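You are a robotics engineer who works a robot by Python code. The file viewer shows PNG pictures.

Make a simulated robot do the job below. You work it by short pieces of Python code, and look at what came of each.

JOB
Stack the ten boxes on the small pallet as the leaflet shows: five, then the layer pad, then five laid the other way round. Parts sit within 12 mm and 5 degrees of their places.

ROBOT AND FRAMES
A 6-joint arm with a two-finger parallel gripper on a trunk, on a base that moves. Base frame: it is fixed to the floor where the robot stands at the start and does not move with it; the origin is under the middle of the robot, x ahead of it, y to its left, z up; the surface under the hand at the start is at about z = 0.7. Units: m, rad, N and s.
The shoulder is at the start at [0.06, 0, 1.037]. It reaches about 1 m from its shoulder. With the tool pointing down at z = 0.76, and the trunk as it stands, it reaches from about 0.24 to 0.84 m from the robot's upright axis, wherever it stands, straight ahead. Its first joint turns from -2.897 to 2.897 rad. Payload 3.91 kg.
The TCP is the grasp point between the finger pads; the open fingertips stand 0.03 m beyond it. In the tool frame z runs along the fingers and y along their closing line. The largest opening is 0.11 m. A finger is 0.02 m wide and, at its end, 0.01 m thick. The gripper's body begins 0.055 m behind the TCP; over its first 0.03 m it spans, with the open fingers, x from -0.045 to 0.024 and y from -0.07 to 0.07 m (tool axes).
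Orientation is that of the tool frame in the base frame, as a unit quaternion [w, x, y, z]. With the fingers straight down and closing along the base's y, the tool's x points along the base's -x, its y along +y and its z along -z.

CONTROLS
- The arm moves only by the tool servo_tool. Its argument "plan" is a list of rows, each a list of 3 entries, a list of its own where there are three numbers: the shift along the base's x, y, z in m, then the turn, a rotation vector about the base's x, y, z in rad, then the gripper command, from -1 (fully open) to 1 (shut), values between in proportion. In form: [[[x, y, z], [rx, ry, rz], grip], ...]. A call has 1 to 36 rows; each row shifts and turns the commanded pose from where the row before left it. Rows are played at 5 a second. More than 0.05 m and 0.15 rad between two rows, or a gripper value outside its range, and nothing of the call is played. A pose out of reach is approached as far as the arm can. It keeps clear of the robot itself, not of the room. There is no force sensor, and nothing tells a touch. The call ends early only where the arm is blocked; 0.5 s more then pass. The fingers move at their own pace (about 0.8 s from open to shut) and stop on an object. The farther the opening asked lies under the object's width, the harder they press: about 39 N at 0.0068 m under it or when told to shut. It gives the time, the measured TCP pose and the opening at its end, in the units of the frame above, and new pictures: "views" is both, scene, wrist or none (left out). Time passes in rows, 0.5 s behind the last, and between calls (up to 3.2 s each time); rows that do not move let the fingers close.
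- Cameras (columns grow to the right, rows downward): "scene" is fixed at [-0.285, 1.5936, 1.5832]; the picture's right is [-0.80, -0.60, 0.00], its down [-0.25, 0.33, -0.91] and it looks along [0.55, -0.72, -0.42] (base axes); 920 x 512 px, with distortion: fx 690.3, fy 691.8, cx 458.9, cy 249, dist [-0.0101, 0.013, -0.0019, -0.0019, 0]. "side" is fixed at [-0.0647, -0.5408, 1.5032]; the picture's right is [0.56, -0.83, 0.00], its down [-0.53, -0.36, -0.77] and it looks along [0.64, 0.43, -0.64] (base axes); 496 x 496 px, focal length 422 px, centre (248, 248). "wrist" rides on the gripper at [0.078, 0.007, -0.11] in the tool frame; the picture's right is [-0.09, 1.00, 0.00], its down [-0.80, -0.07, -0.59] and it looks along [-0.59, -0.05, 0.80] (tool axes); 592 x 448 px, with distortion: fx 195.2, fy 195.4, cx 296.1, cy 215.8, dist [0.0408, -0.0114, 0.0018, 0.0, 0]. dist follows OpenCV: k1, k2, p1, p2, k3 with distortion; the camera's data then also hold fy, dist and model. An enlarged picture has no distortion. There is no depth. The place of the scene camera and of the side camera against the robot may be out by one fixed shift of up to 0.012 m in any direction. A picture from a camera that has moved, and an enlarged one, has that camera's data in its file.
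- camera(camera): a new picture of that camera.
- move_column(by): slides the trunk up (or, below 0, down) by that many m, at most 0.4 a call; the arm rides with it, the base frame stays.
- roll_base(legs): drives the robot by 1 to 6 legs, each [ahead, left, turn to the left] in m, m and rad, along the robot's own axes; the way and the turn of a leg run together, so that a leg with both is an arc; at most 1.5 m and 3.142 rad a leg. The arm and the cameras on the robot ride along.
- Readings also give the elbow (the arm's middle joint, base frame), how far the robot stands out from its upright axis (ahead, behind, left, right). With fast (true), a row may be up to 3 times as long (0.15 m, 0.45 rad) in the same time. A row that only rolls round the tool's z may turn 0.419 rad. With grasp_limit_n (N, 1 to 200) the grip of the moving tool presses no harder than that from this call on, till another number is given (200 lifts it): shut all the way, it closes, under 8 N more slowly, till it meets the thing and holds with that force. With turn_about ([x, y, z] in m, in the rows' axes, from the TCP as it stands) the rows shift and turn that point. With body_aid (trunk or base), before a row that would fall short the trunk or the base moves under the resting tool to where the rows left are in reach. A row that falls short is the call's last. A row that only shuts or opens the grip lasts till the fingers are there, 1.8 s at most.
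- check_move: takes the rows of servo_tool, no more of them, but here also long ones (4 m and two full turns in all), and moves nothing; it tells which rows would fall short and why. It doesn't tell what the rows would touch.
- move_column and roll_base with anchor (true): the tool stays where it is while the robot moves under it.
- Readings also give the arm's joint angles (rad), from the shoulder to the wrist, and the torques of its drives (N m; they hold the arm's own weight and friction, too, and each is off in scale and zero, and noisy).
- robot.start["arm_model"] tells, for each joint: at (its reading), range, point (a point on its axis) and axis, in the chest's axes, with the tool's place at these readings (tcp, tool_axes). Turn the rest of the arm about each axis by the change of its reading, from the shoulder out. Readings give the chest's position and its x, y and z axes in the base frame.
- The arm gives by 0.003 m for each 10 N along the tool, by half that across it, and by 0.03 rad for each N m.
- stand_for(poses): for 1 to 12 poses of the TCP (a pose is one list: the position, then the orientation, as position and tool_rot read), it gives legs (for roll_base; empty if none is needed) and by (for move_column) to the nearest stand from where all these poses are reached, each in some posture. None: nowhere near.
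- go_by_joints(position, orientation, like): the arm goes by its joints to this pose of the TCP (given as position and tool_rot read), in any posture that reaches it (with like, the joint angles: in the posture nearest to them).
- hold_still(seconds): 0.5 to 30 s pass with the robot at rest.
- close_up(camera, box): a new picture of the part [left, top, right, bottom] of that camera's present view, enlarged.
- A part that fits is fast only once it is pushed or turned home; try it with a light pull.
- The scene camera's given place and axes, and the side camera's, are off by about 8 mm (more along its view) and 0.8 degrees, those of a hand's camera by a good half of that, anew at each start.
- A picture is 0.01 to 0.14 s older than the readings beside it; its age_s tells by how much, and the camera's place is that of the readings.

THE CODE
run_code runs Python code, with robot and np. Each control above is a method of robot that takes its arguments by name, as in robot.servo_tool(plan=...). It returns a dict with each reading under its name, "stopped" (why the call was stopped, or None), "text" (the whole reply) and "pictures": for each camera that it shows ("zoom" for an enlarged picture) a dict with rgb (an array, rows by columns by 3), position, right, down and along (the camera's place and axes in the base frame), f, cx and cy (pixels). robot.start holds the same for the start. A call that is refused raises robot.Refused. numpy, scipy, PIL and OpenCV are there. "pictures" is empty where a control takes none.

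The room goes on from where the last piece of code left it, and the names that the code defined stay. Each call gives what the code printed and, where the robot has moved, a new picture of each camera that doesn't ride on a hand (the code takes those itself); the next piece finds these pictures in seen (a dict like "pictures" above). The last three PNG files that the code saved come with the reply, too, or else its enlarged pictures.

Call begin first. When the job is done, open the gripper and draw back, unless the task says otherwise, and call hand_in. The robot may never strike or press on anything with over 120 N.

Request:
begin()

```text
The code runs in /workdir/runs/start0.
time: 0.0
position: [0.4935, -0.117, 1.0158]
tool_rot: [0.0, 0.0, 1.0, 0.0]
width: 0.1103
joint angles: [0.117, 0.48, 0.0, 1.604, 0.0, 1.058, -0.117]
joint torques: [-1.73, -15.5, -0.68, -7.62, -0.83, -0.15, -0.19]
elbow: [0.2154, -0.0187, 1.4414]
trunk travel left (down, up): [-0.452, 0.088]
robot x, y, heading: [-0.0018, -0.0023, -0.004]
stands out: [0.548, 0.28, 0.28, 0.28]
chest position: [-0.0, -0.0006, 1.0361]
chest axes: [[1.0, 0.0, -0.0009], [0.0, 1.0, 0.0003], [0.0009, -0.0003, 1.0]]
at 0 s; pictures: scene, side
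```

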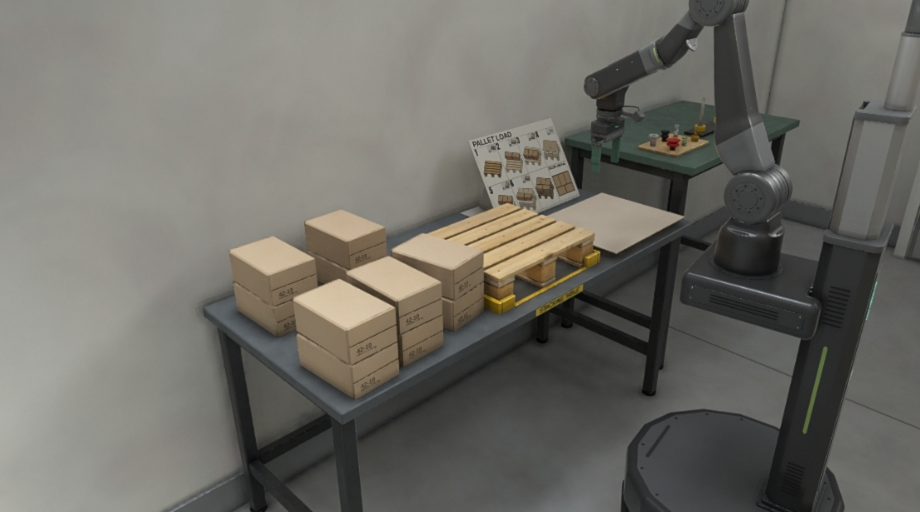

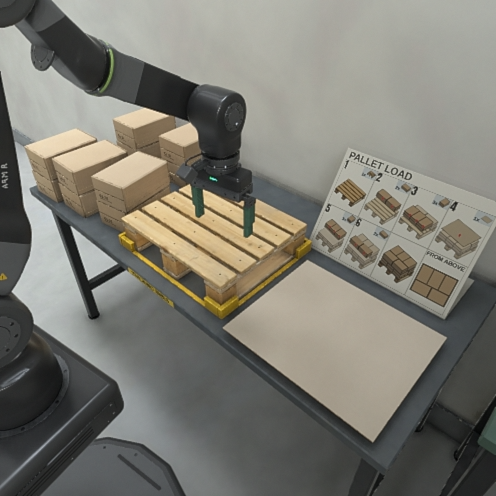

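```python
from PIL import Image
def sv(p,name,scale=1):
    im=Image.fromarray(np.asarray(p['rgb']).astype('uint8'))
    if scale!=1: im=im.resize((int(im.width*scale),int(im.height*scale)),Image.LANCZOS)
    im.save(name)
r=robot.close_up(camera='side',box=[305,140,496,331]); sv(r['pictures']['zoom'],'a.png')
print({k:v for k,v in r['pictures']['zoom'].items() if k!='rgb'}, r['pictures']['zoom']['rgb'].shape)
r=robot.close_up(camera='scene',box=[460,110,590,220]); sv(r['pictures']['zoom'],'b.png')
r=robot.camera(camera='wrist'); sv(r['pictures']['wrist'],'c.png',2)
print({k:v for k,v in r['pictures']['wrist'].items() if k!='rgb'})
print(robot.start['arm_model']); print(r.keys())
```

```text
{'position': array([-0.0647, -0.5408,  1.5032]), 'right': array([ 0.5583, -0.8296,  0.    ]), 'down': array([-0.5325, -0.3584, -0.7668]), 'along': array([ 0.6362,  0.4281, -0.6419]), 'f': 1094.7, 'cx': -148.0, 'cy': 280.5, 'age_s': 0.11} (496, 496, 3)
{'position': array([ 0.4161, -0.1096,  1.1261]), 'right': array([8.770e-02, 9.961e-01, 1.000e-04]), 'down': array([ 0.801 , -0.0706,  0.5945]), 'along': array([ 0.5923, -0.0519, -0.804 ]), 'f': 195.2, 'cx': 296.1, 'cy': 215.8, 'fy': 195.4, 'dist': array([ 0.0408, -0.0114,  0.0018,  0.    ,  0.    ]), 'model': 'radial', 'age_s': 0.117}
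{'at': [0.11659, 0.47979, 0.0, 1.60361, 0.0, 1.05802, -0.11659], 'range': [[-2.86234, 2.86234], [-1.46608, 2.05949], [0.0, 0.0], [0.03491, 2.6529], [-2.86234, 2.86234], [-2.00713, 2.00713], [-3.00197, 3.00197]], 'point': [[0.0592, 0.0002, -0.1798], [0.0591, 0.0003, 0.0002], [0.1181, -0.0066, 0.1147], [0.2118, -0.0176, 0.4048], [0.2872, -0.0264, 0.3048], [0.4916, -0.1159, 0.185], [0.4917, -0.1159, 0.115]], 'axis': [[0.0009, -0.0003, -1.0], [0.1163, 0.9932, -0.0001], [0.0, 0.0, 0.0], [0.1163, 0.9932, -0.0001], [0.866, -0.1015, -0.4897], [0.1163, 0.9932, -0.0002], [0.001, -0.0003, -1.0]], 'slides': [False, False, False, False, False, False, False], 'tcp': [0.4918, -0.116, -0.02], 'tool_axes': [[-1.0, 0.0, -0.001], [0.0, 1.0, -0.0003], [0.001, -0.0003, -1.0]]}
dict_keys(['stopped', 'text', 'taken', 'pictures'])
at 0 s; pictures: a.png, b.png, c.png
```

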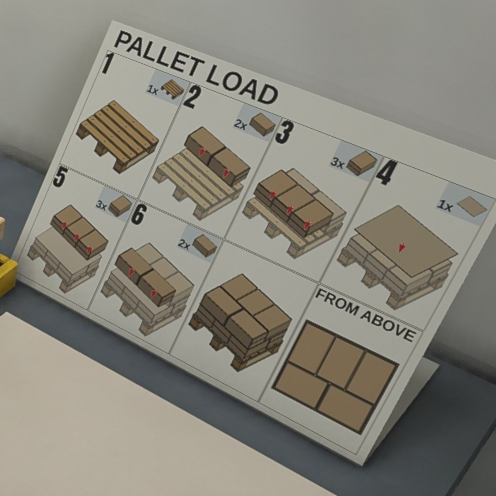

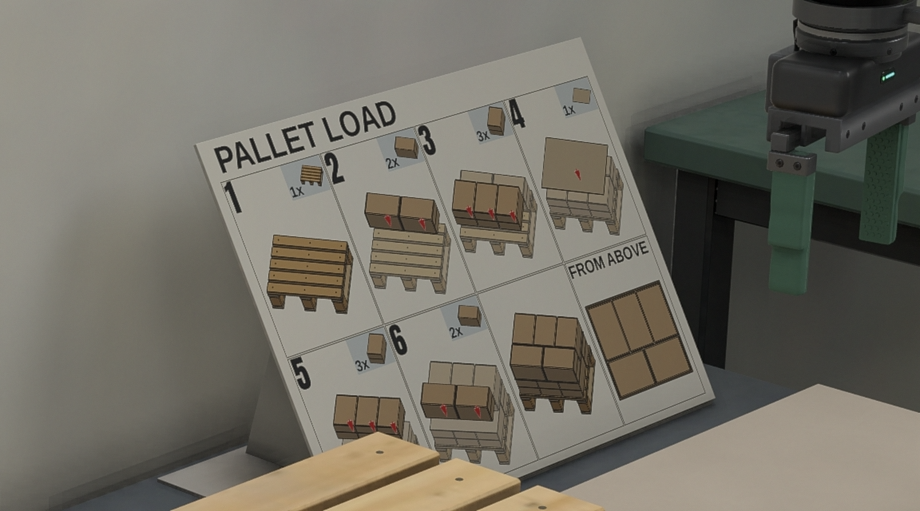

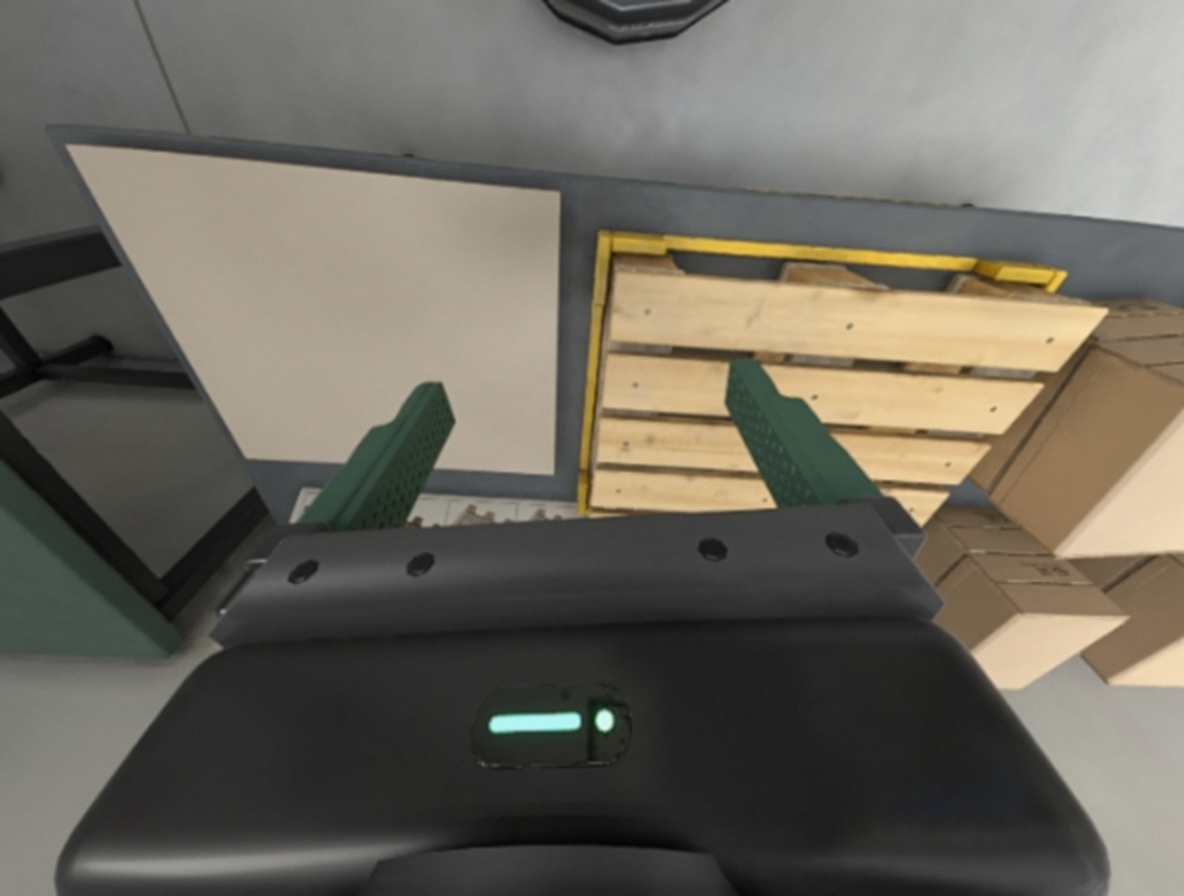

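```python
r=robot.close_up(camera='side',box=[315,160,405,250]); sv(r['pictures']['zoom'],'a.png',2)
r=robot.close_up(camera='side',box=[305,200,395,290]); sv(r['pictures']['zoom'],'b.png',2)
r=robot.close_up(camera='side',box=[375,215,485,325]); sv(r['pictures']['zoom'],'c.png',2)
```

```text
at 0 s; pictures: a.png, b.png, c.png
```

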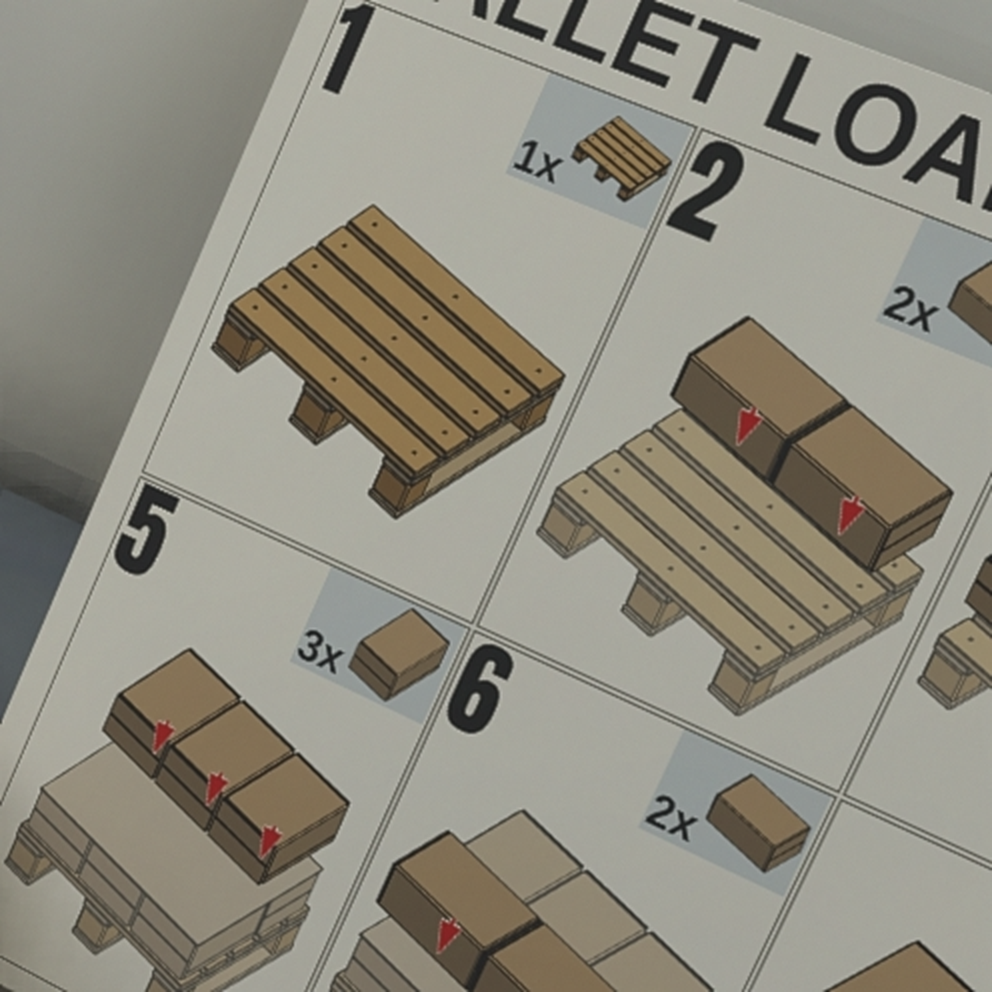

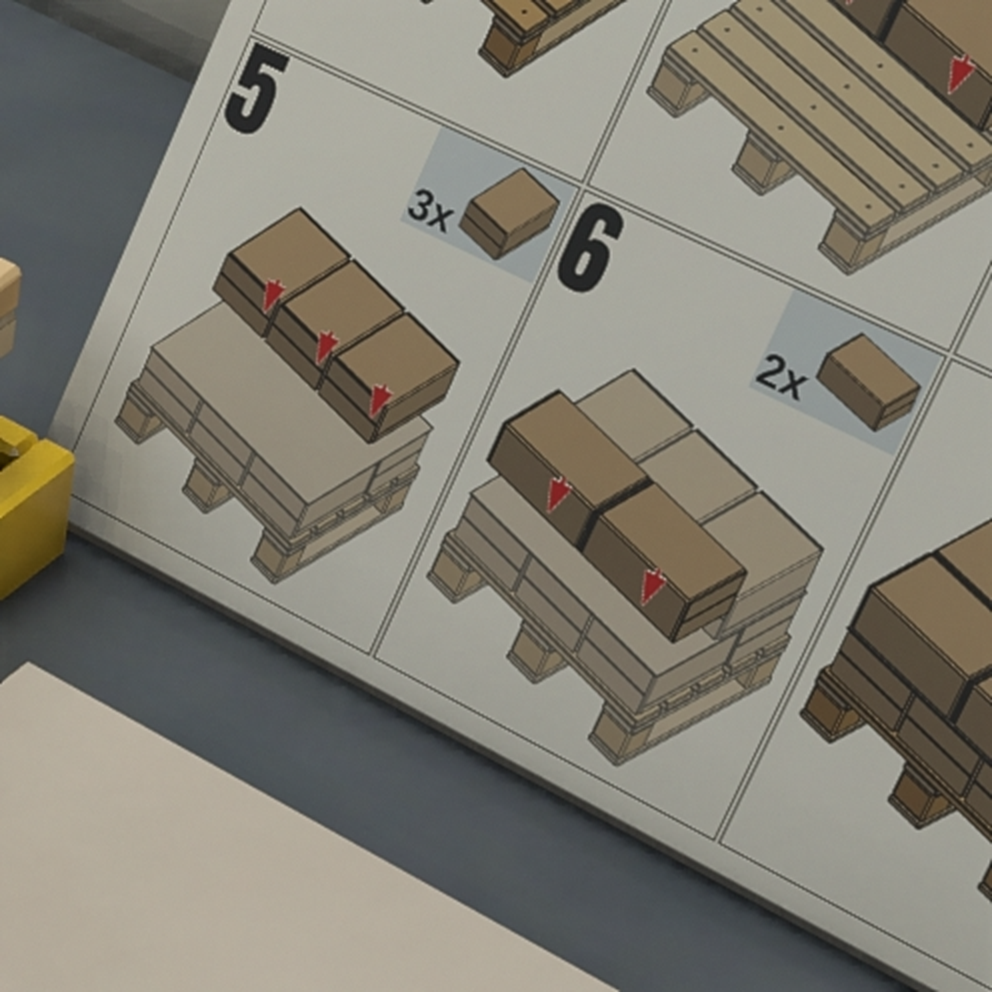

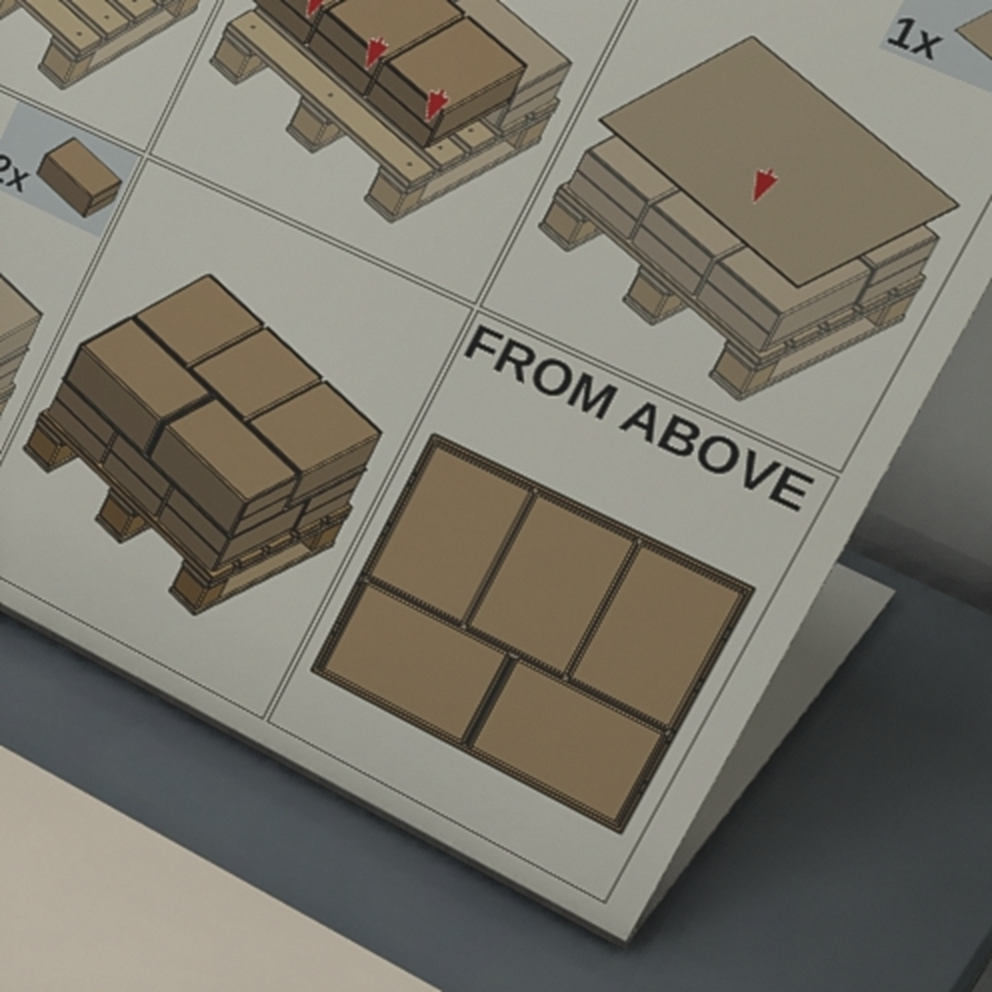

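```python
r=robot.close_up(camera='side',box=[210,230,470,490]); sv(r['pictures']['zoom'],'a.png',2)
r=robot.close_up(camera='scene',box=[500,170,700,282]); sv(r['pictures']['zoom'],'b.png',1.5)
r=robot.close_up(camera='scene',box=[190,195,560,405]); sv(r['pictures']['zoom'],'c.png',1.5)
```

```text
at 0 s; pictures: a.png, b.png, c.png
```

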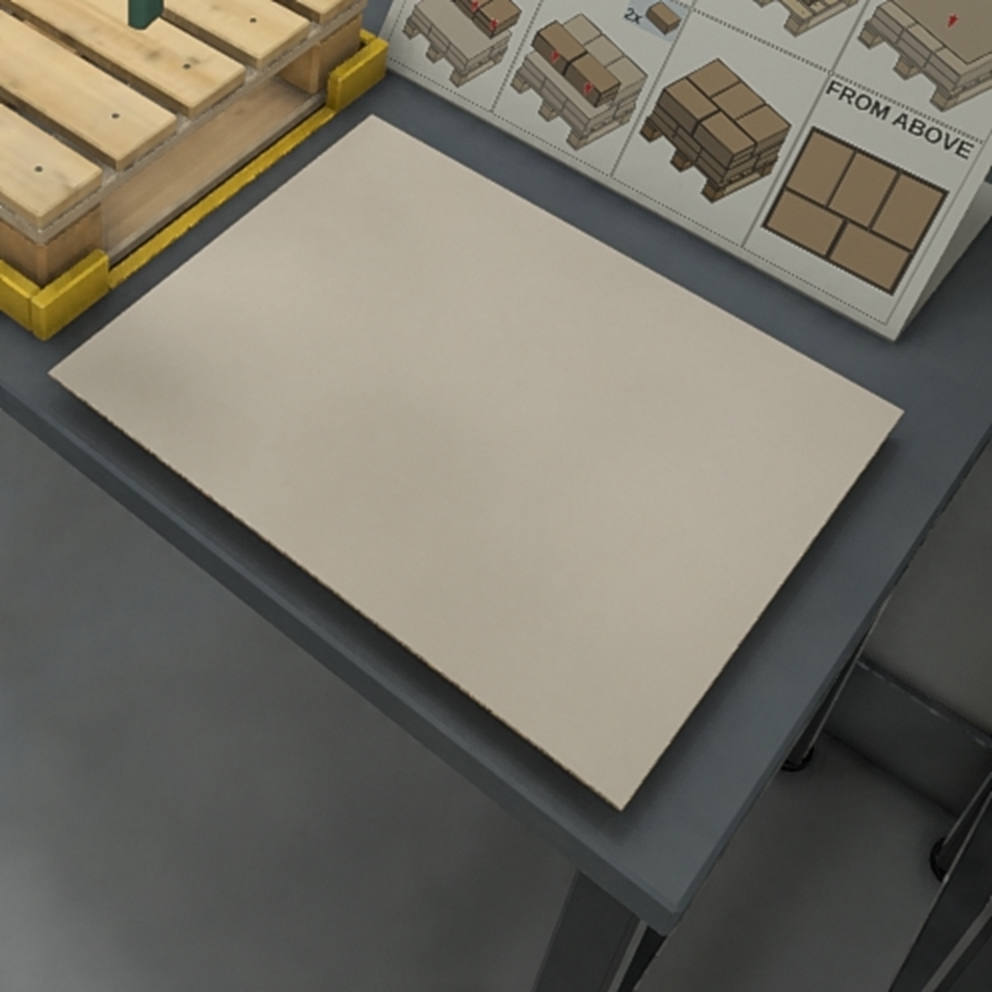

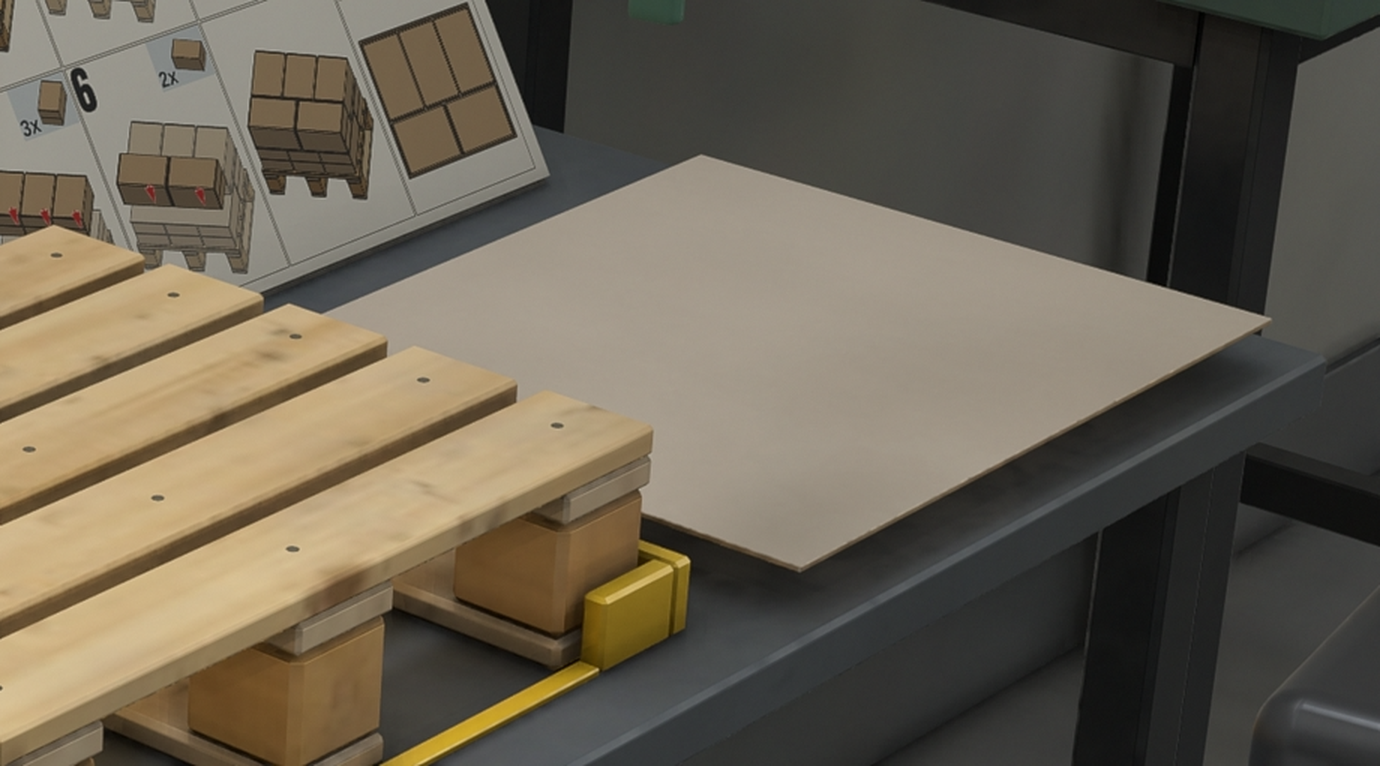

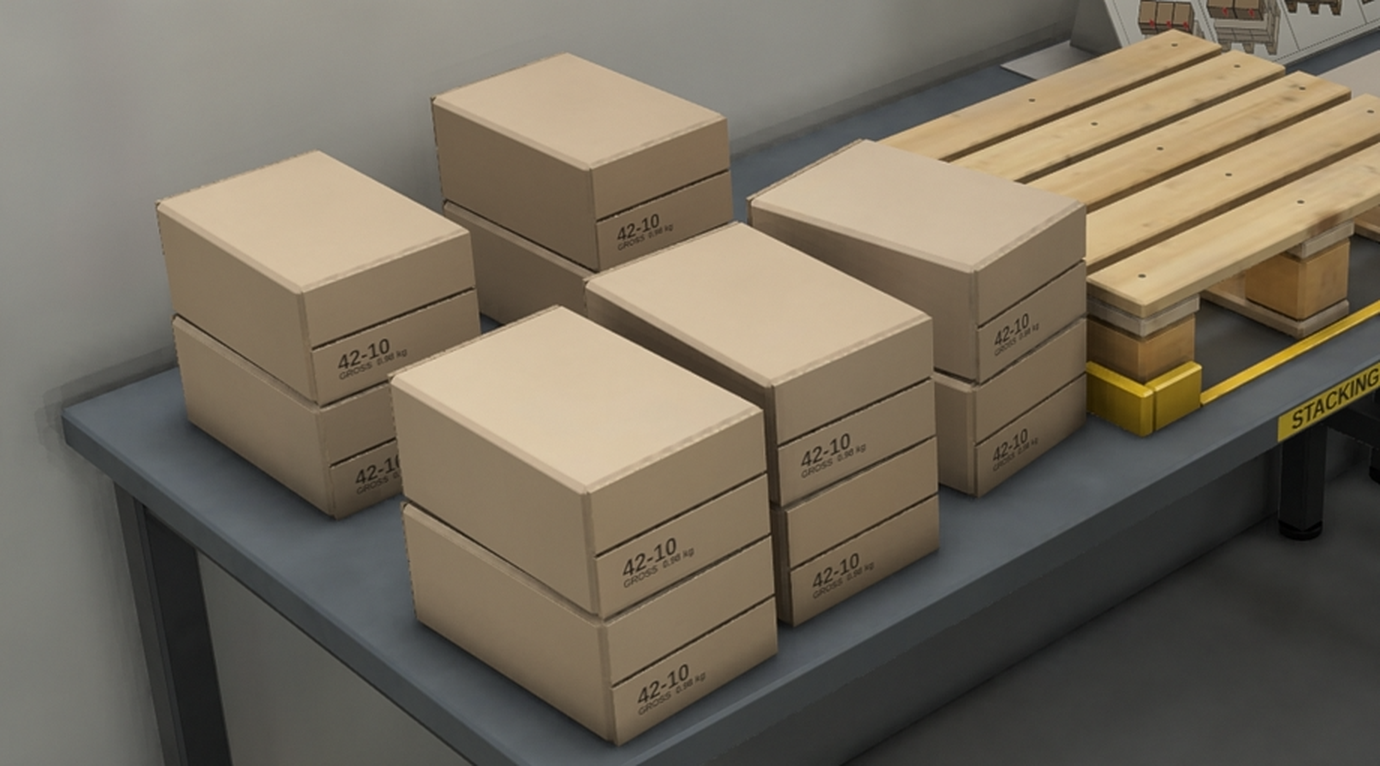

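```python
import cv2, pickle
from scipy.spatial.transform import Rotation as Rot
from scipy.optimize import least_squares
np.set_printoptions(precision=4,suppress=True,linewidth=150)
P={}
def q2R(q): return Rot.from_quat([q[1],q[2],q[3],q[0]]).as_matrix()
def R2q(R):
    q=Rot.from_matrix(R).as_quat(); return [float(q[3]),float(q[0]),float(q[1]),float(q[2])]
S=dict(robot.start)
def zoom(cam,box,name,fn=None,scale=2):
    r=robot.close_up(camera=cam,box=[int(b) for b in box]); p=dict(r['pictures']['zoom']); p['cam']=cam
    p['tcp']=np.array(S['position']); p['R']=q2R(S['tool_rot']); p['scale']=scale
    P[name]=p
    if fn: sv(p,fn,scale)
    return p
def ray(p,u,v):
    # u,v in saved picture px
    s=p.get('scale',1); u=u/s; v=v/s
    x=(u-p['cx'])/p['f']; y=(v-p['cy'])/p.get('fy',p['f'])
    if 'dist' in p and p['dist'] is not None:
        xy=cv2.undistortPoints(np.array([[[x,y]]],float),np.eye(3),np.array(p['dist'],float))[0,0]; x,y=xy
    d=p['right']*x+p['down']*y+p['along']
    return np.array(p['position']),d/np.linalg.norm(d)
def onz(p,u,v,z):
    o,d=ray(p,u,v); return o+d*(z-o[2])/d[2]
def tri(obs):
    A=np.zeros((3,3));b=np.zeros(3);rs=[]
    for p,u,v in obs:
        o,d=ray(P[p] if isinstance(p,str) else p,u,v); M=np.eye(3)-np.outer(d,d); A+=M;b+=M@o; rs.append((o,M))
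    X=np.linalg.solve(A,b)
    return X,[round(float(np.linalg.norm(M@(X-o))),4) for o,M in rs]
zoom('side',[110,150,320,360],'sd_pal','a.png')
zoom('scene',[410,185,630,322],'sc_pal','b.png',1.5)
zoom('wrist',[280,90,570,310],'w0_pal','c.png')
for k in P: print(k,P[k]['rgb'].shape,P[k]['f'],P[k]['cx'],P[k]['cy'])
print(S.keys())
```

```text
sd_pal (496, 496, 3) 995.7 325.9 231.5
sc_pal (511, 920, 3) 2577.1 230.9 238.2
w0_pal (450, 592, 3) 404.7 37.5 257.5
dict_keys(['stopped', 'text', 'time', 'position', 'tool_rot', 'width', 'joint angles', 'joint torques', 'elbow', 'trunk travel left (down, up)', 'robot x, y, heading', 'stands out', 'chest position', 'chest axes', 'pictures', 'arm_model'])
at 0 s; pictures: a.png, b.png, c.png
```

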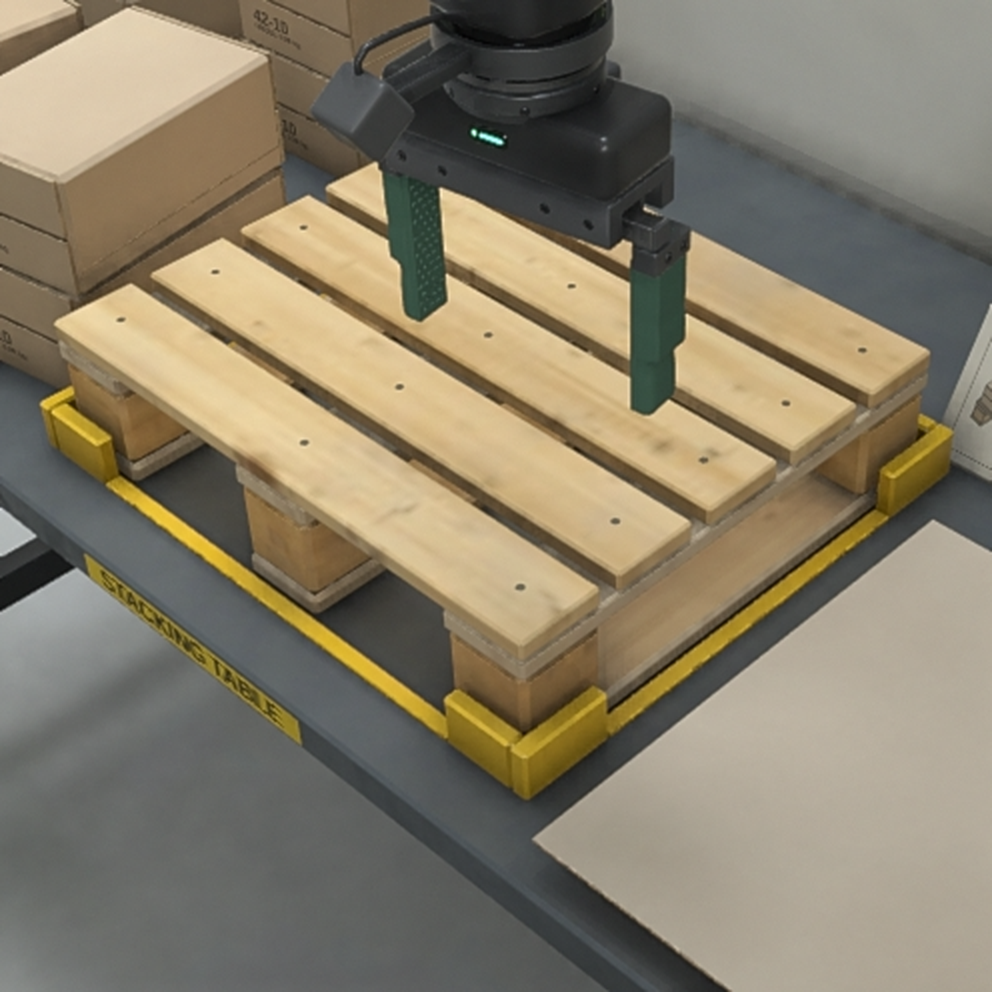

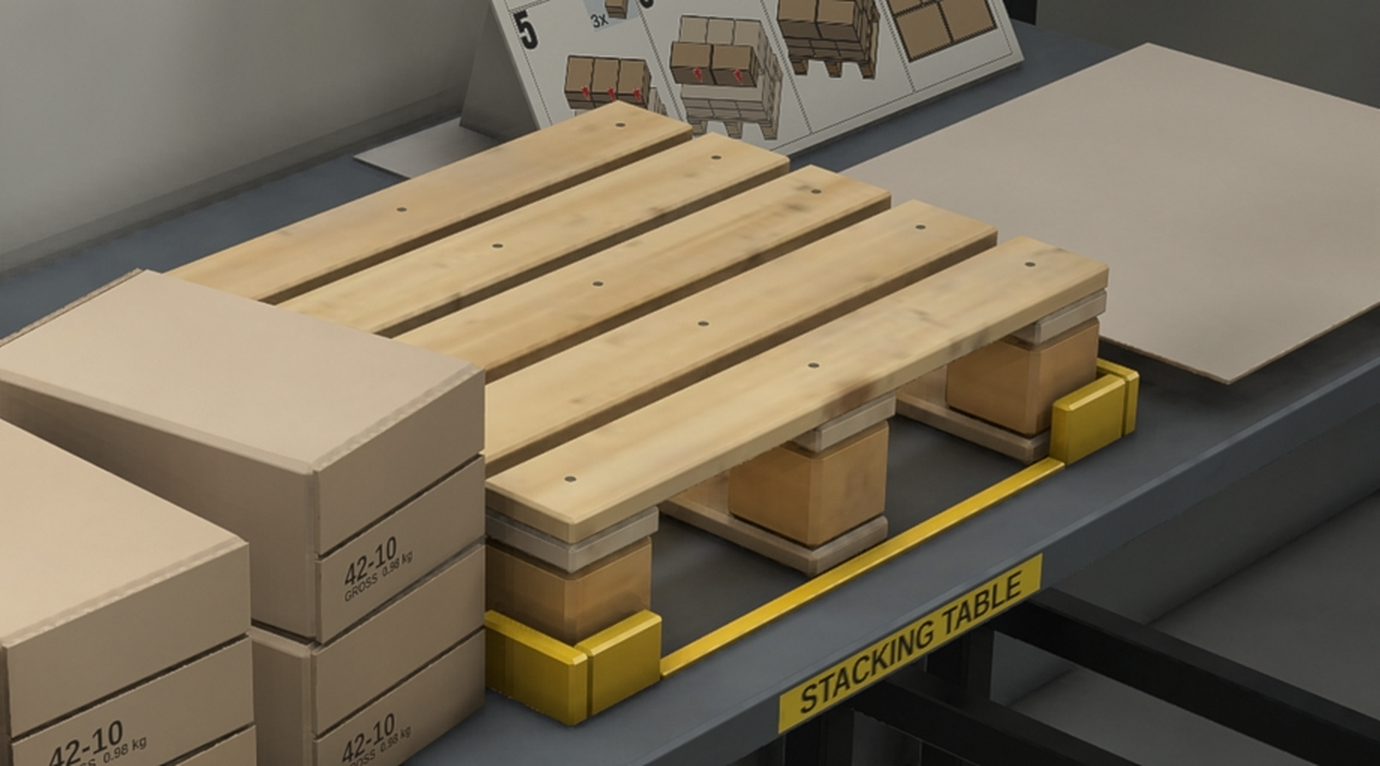

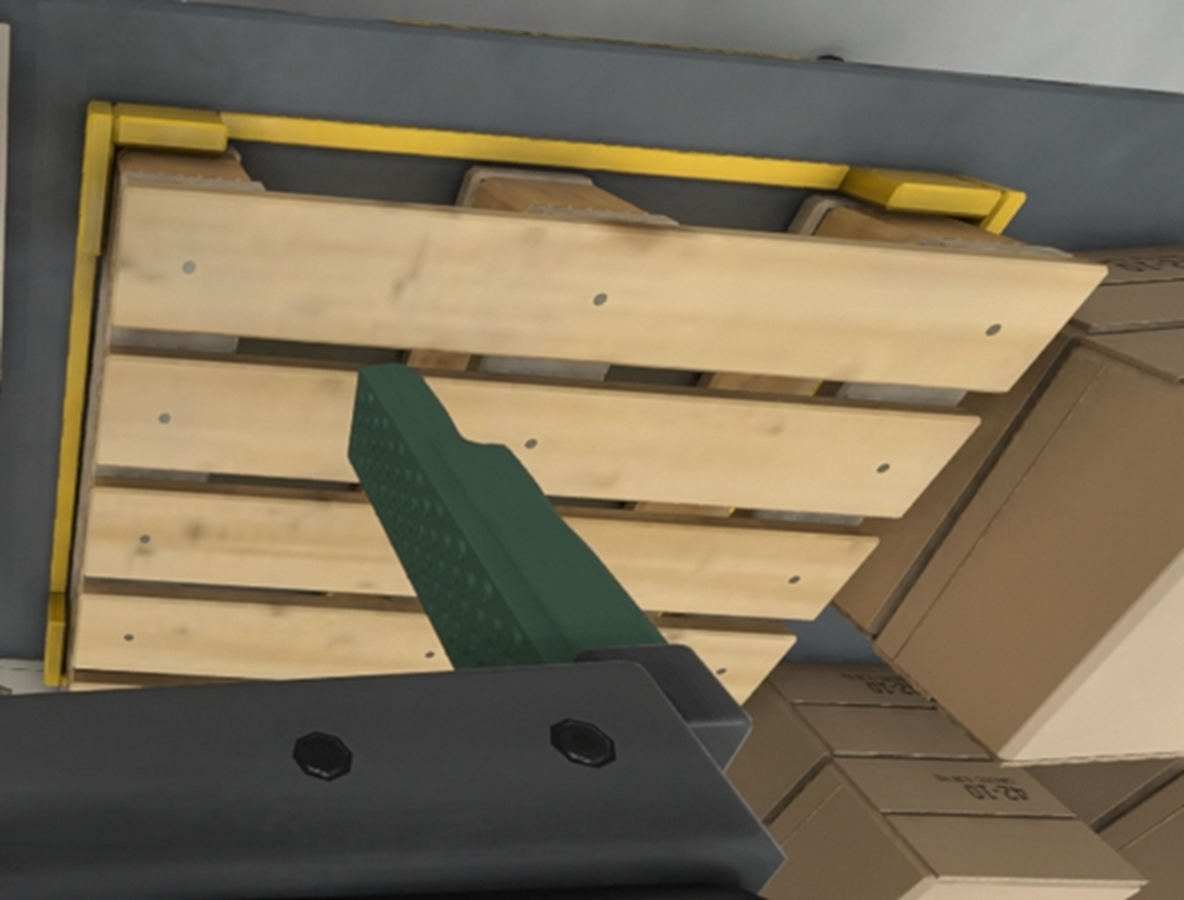

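```python
OBS={}
def add(pic,d):
    for k,uv in d.items(): OBS.setdefault(k,{})[pic]=uv
add('sd_pal',{'n00':(520,587),'n10':(615,521),'n20':(704,460),'n30':(785.5,403),'n40':(862,350),'n01':(304,442),'n11':(399.5,386.5),'n21':(488,335),'n31':(571,286),'n02':(121,319.5),'n12':(215,272),'n22':(303,227.5)})
add('sc_pal',{'n00':(1030,264.5),'n10':(920,227),'n20':(816,191),'n30':(716,157),'n40':(620,125),'n01':(813,365.5),'n11':(703,323.5),'n21':(598,284),'n31':(498,245.5),'n41':(401.5,209.5),'n02':(570,479)})
add('w0_pal',{'n00':(189,267),'n10':(165,418),'n20':(145,539),'n30':(129,637),'n01':(600,299),'n11':(531,443),'n31':(430,654),'n02':(993,329),'n12':(883,468),'n22':(794,579),'n32':(721,671)})
for k,o in OBS.items():
    if len(o)>1: print(k,*tri([(p,*uv) for p,uv in o.items()]))
for nm,uv in dict(nr=(524,648),nl=(55,323),fr=(929,352)).items(): print(nm,onz(P['sd_pal'],*uv,0.77))
```

```text
n00 [ 0.5307 -0.0683  0.7946] [0.0117, 0.0054, 0.0073]
n10 [ 0.601  -0.0794  0.7945] [0.0117, 0.0051, 0.0077]
n20 [ 0.6711 -0.091   0.7945] [0.0115, 0.0046, 0.0081]
n30 [ 0.741  -0.1021  0.7943] [0.0114, 0.0045, 0.0085]
n40 [ 0.8084 -0.1082  0.7917] [0.0068, 0.0068]
n01 [0.5583 0.1048 0.7939] [0.0116, 0.0042, 0.0084]
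n11 [0.6284 0.093  0.7938] [0.0116, 0.0035, 0.0088]
n21 [0.6931 0.0861 0.7932] [0.0066, 0.0066]
n31 [0.7683 0.07   0.7937] [0.0117, 0.0026, 0.0098]
n02 [0.5851 0.2771 0.794 ] [0.0116, 0.0031, 0.0098]
n12 [0.7499 0.389  0.6838] [0.0005, 0.0005]
n22 [0.9803 0.528  0.5446] [0.0014, 0.0014]
nr [ 0.5017 -0.0801  0.77  ]
nl [0.5667 0.3345 0.77  ]
fr [ 0.8452 -0.1338  0.77  ]
at 0 s; pictures: none, as the robot has not moved
```

```python
zoom('side',[15,95,215,295],'sd_box','a.png')
zoom('scene',[215,195,515,405],'sc_box','b.png',1.5)
print(P['sc_box']['rgb'].shape)
print(robot.start['text'])
```

```text
(511, 920, 3)
time: 0.0
position: [0.4935, -0.117, 1.0158]
tool_rot: [0.0, 0.0, 1.0, 0.0]
width: 0.1103
joint angles: [0.117, 0.48, 0.0, 1.604, 0.0, 1.058, -0.117]
joint torques: [-1.73, -15.5, -0.68, -7.62, -0.83, -0.15, -0.19]
elbow: [0.2154, -0.0187, 1.4414]
trunk travel left (down, up): [-0.452, 0.088]
robot x, y, heading: [-0.0018, -0.0023, -0.004]
stands out: [0.548, 0.28, 0.28, 0.28]
chest position: [-0.0, -0.0006, 1.0361]
chest axes: [[1.0, 0.0, -0.0009], [0.0, 1.0, 0.0003], [0.0009, -0.0003, 1.0]]
at 0 s; pictures: a.png, b.png
```

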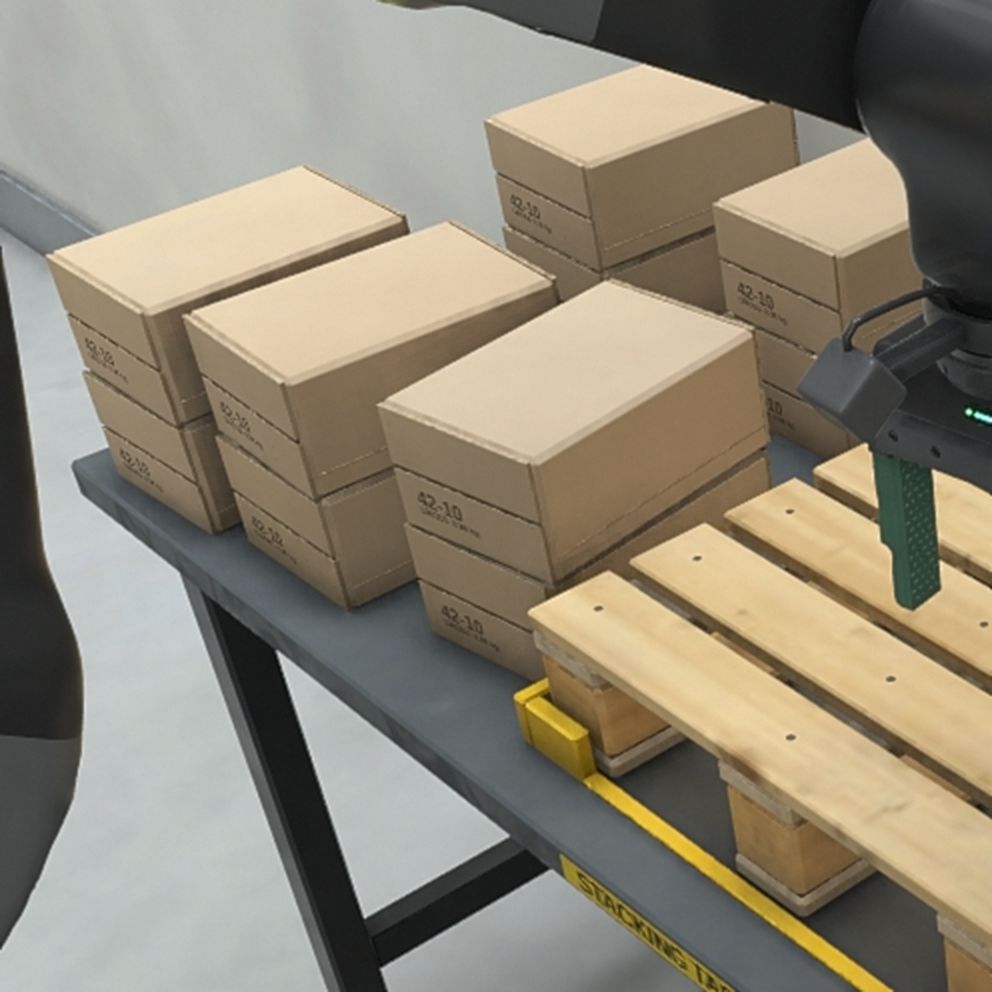

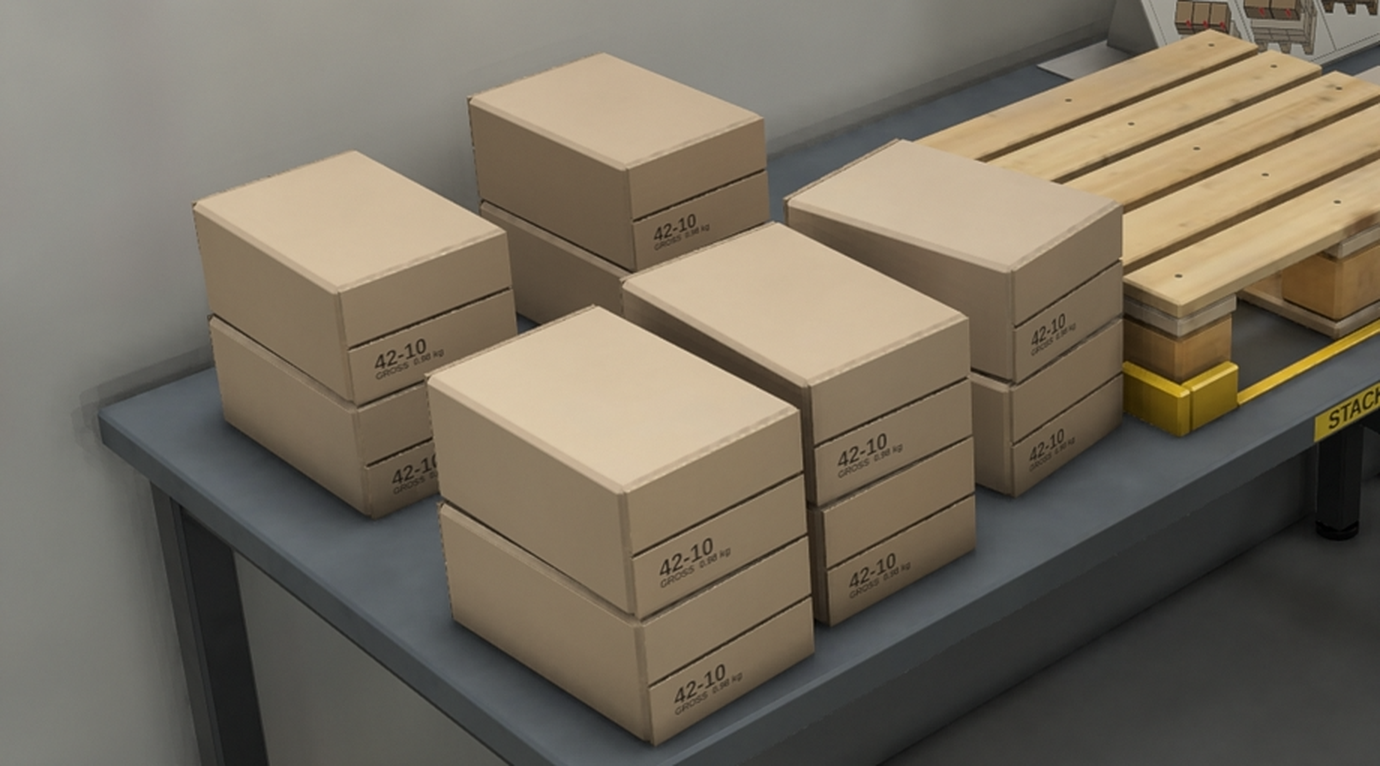

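```python
T={}
for nm,a,b in [('A_nr',(533,465),(1122,203)),('A_nl',(379,405),(1010,271)),('A_fl',(608,281),(786,200)),('A_fr',(753,328),(901,140)),
 ('B_nr',(285,385),(968,316)),('B_nl',(185,316),(808,387)),('B_fl',(451,223),(622,282)),('B_fr',(555,280),(777,223)),
 ('C_nr',(145,315),(798,409)),('C_nl',(48,256),(622,492)),('C_fl',(304,167),(427,376)),('C_fr',(406,216),(596,306)),
 ('Bb_nr',(349,609),(976,549)),('Cb_nr',(215,534),(815,654)),('Bm_nr',(315,500),(973,436)),
 ('E_nr',(585,167),(507,232)),('E_nl',(486,122),(340,293)),('E_fl',(645,65),(193,204)),('D_nr',(835,255),(764,117)),('D_nl',(714,205),(628,168))]:
    T[nm],e=tri([('sd_box',*a),('sc_box',*b)]); print(nm,T[nm],e)
for s in 'ABC':
    print(s,[round(np.linalg.norm(T[s+'_'+a]-T[s+'_'+b]),4) for a,b in [('nr','nl'),('fr','fl'),('nr','fr'),('nl','fl')]])
```

```text
A_nr [0.593  0.3305 0.866 ] [0.0055, 0.0055]
A_nl [0.5895 0.458  0.8659] [0.006, 0.006]
A_fl [0.7801 0.4607 0.8644] [0.0046, 0.0046]
A_fr [0.7834 0.336  0.8653] [0.004, 0.004]
B_nr [0.5724 0.5228 0.8664] [0.0055, 0.0055]
B_nl [0.5928 0.6475 0.8659] [0.0046, 0.0046]
B_fl [0.7814 0.6134 0.8636] [0.0041, 0.0041]
B_fr [0.7613 0.4905 0.8642] [0.0042, 0.0042]
C_nr [0.5798 0.6704 0.8658] [0.0048, 0.0048]
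C_nl [0.5947 0.7954 0.8659] [0.0047, 0.0047]
C_fl [0.7833 0.7705 0.8642] [0.0039, 0.0039]
C_fr [0.7705 0.6467 0.8639] [0.0038, 0.0038]
Bb_nr [0.5689 0.522  0.7003] [0.0046, 0.0046]
Cb_nr [0.5756 0.6697 0.6997] [0.004, 0.004]
Bm_nr [0.5692 0.5236 0.7842] [0.0046, 0.0046]
E_nr [0.8985 0.6047 0.8623] [0.0033, 0.0033]
E_nl [0.9162 0.7279 0.8611] [0.0037, 0.0037]
E_fl [1.0757 0.7164 0.8648] [0.0127, 0.0127]
D_nr [0.8921 0.3616 0.8638] [0.0041, 0.0041]
D_nl [0.9064 0.4851 0.8626] [0.0047, 0.0047]
A [np.float64(0.1276), np.float64(0.1247), np.float64(0.1905), np.float64(0.1906)]
B [np.float64(0.1264), np.float64(0.1246), np.float64(0.1917), np.float64(0.1917)]
C [np.float64(0.1259), np.float64(0.1245), np.float64(0.1921), np.float64(0.1903)]
at 0 s; pictures: none, as the robot has not moved
```

```python
AM=robot.start['arm_model']
JI=[0,1,3,4,5,6]
AT=np.array(AM['at']); PT=np.array(AM['point']); AX=np.array(AM['axis']); RG=np.array(AM['range'])
TCP0=np.array(AM['tcp']); R0=np.array(AM['tool_axes']).T
def fk_chest(q):
    R=np.eye(3); t=np.zeros(3); fr={}
    for j in JI:
        a=AX[j]/np.linalg.norm(AX[j]); Rj=Rot.from_rotvec(a*(q[j]-AT[j])).as_matrix()
        t=t+R@(PT[j]-Rj@PT[j]); R=R@Rj; fr[j]=(R.copy(),t.copy())
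    return R@TCP0+t,R@R0,fr
def chest(s=None):
    s=s or S
    return np.array(s['chest position']),np.array(s['chest axes']).T
def fk(q,ch=None):
    c,C=ch or chest(); p,R,fr=fk_chest(q); return c+C@p,C@R
def ik(p,R,q0,ch=None):
    ch=ch or chest(); q0=np.array(q0,float)
    def f(x):
        q=q0.copy(); q[JI]=x; pp,RR=fk(q,ch)
        return np.r_[pp-p,0.3*Rot.from_matrix(RR@R.T).as_rotvec()]
    x0=np.clip(q0[JI],RG[JI,0]+1e-4,RG[JI,1]-1e-4)
    r=least_squares(f,x0,bounds=(RG[JI,0],RG[JI,1]),xtol=1e-6,ftol=1e-8,max_nfev=60)
    q=q0.copy(); q[JI]=r.x; return q,np.linalg.norm(r.fun)
def upd(r):
    for k,v in r.items():
        if k not in('pictures',): S[k]=v
    if r.get('stopped'): print('STOPPED:',r['stopped'])
    return r
def pose(): return np.array(S['position']),q2R(S['tool_rot'])
def st(tag=''):
    p,R=pose(); print(tag,'t',S['time'],'p',p,'z',R[:,2],'y',R[:,1],'w',S['width'],'q',np.array(S['joint angles']),'chest',np.array(S['chest position']))
G={'g':-1.0}
def rows_to(p0,R0_,p1,R1,g,v=0.04,w=0.12):
    dp=np.array(p1)-p0; rv=Rot.from_matrix(R1@R0_.T).as_rotvec()
    n=int(max(1,np.ceil(np.linalg.norm(dp)/v-1e-9),np.ceil(np.linalg.norm(rv)/w-1e-9)))
    return [[(dp/n).tolist(),(rv/n).tolist(),float(g)] for _ in range(n)]
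def play(rows,**kw):
    for i in range(0,len(rows),36):
        r=upd(robot.servo_tool(plan=rows[i:i+36],**kw))
        if r.get('stopped'): return r
    return r
RD=q2R([0,0,1,0])
def Rz(a): return Rot.from_rotvec([0,0,a]).as_matrix()
def Ry(a): return Rot.from_rotvec([0,a,0]).as_matrix()
def Rx(a): return Rot.from_rotvec([a,0,0]).as_matrix()
CMD={'p':np.array(S['position']),'R':q2R(S['tool_rot'])}
def go(p,R=None,g=None,v=0.04,w=0.12,**kw):
    R=CMD['R'] if R is None else R
    if g is not None: G['g']=g
    r=play(rows_to(CMD['p'],CMD['R'],p,R,G['g'],v,w),**kw)
    CMD['p']=np.array(p,float); CMD['R']=R
    pp,RR=pose(); e=pp-CMD['p']; er=Rot.from_matrix(RR@R.T).as_rotvec()
    if r.get('stopped'):
        print(r['text']); CMD['p'],CMD['R']=pp,RR; raise RuntimeError('stopped')
    return e,er
print(go([0.56,0.08,1.15],RD)); st(); print(fk(S['joint angles'])[0]); print(S['text'])
r=robot.camera(camera='wrist'); sv(r['pictures']['wrist'],'c.png',2)
```

```text
(array([ 0.0008,  0.    , -0.0034]), array([0.   , 0.002, 0.   ]))
 t 2.5 p [0.5608 0.08   1.1466] z [-0.002  0.    -1.   ] y [0. 1. 0.] w 0.1103 q [-0.29   0.469  0.     1.213  0.     1.459  0.29 ] chest [0.0009 0.0008 1.037 ]
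[0.5596 0.0823 1.1485]
time: 2.5
position: [0.5608, 0.08, 1.1466]
tool_rot: [-0.001, 0.0, 1.0, 0.0]
width: 0.1103
joint angles: [-0.29, 0.469, 0.0, 1.213, 0.0, 1.459, 0.29]
joint torques: [-0.95, -17.55, -0.71, -8.75, -0.94, -0.19, -0.2]
elbow: [0.2059, 0.0425, 1.4426]
joints allow a turn about the tool's z of: [2.618, -3.142]
trunk travel left (down, up): [-0.452, 0.088]
robot x, y, heading: [-0.0018, -0.0023, -0.004]
stands out: [0.607, 0.28, 0.28, 0.28]
chest position: [0.0009, 0.0008, 1.037]
chest axes: [[1.0, 0.0, -0.001], [0.0, 1.0, -0.0003], [0.001, 0.0003, 1.0]]
at 2 s; pictures: scene, side, c.png
```

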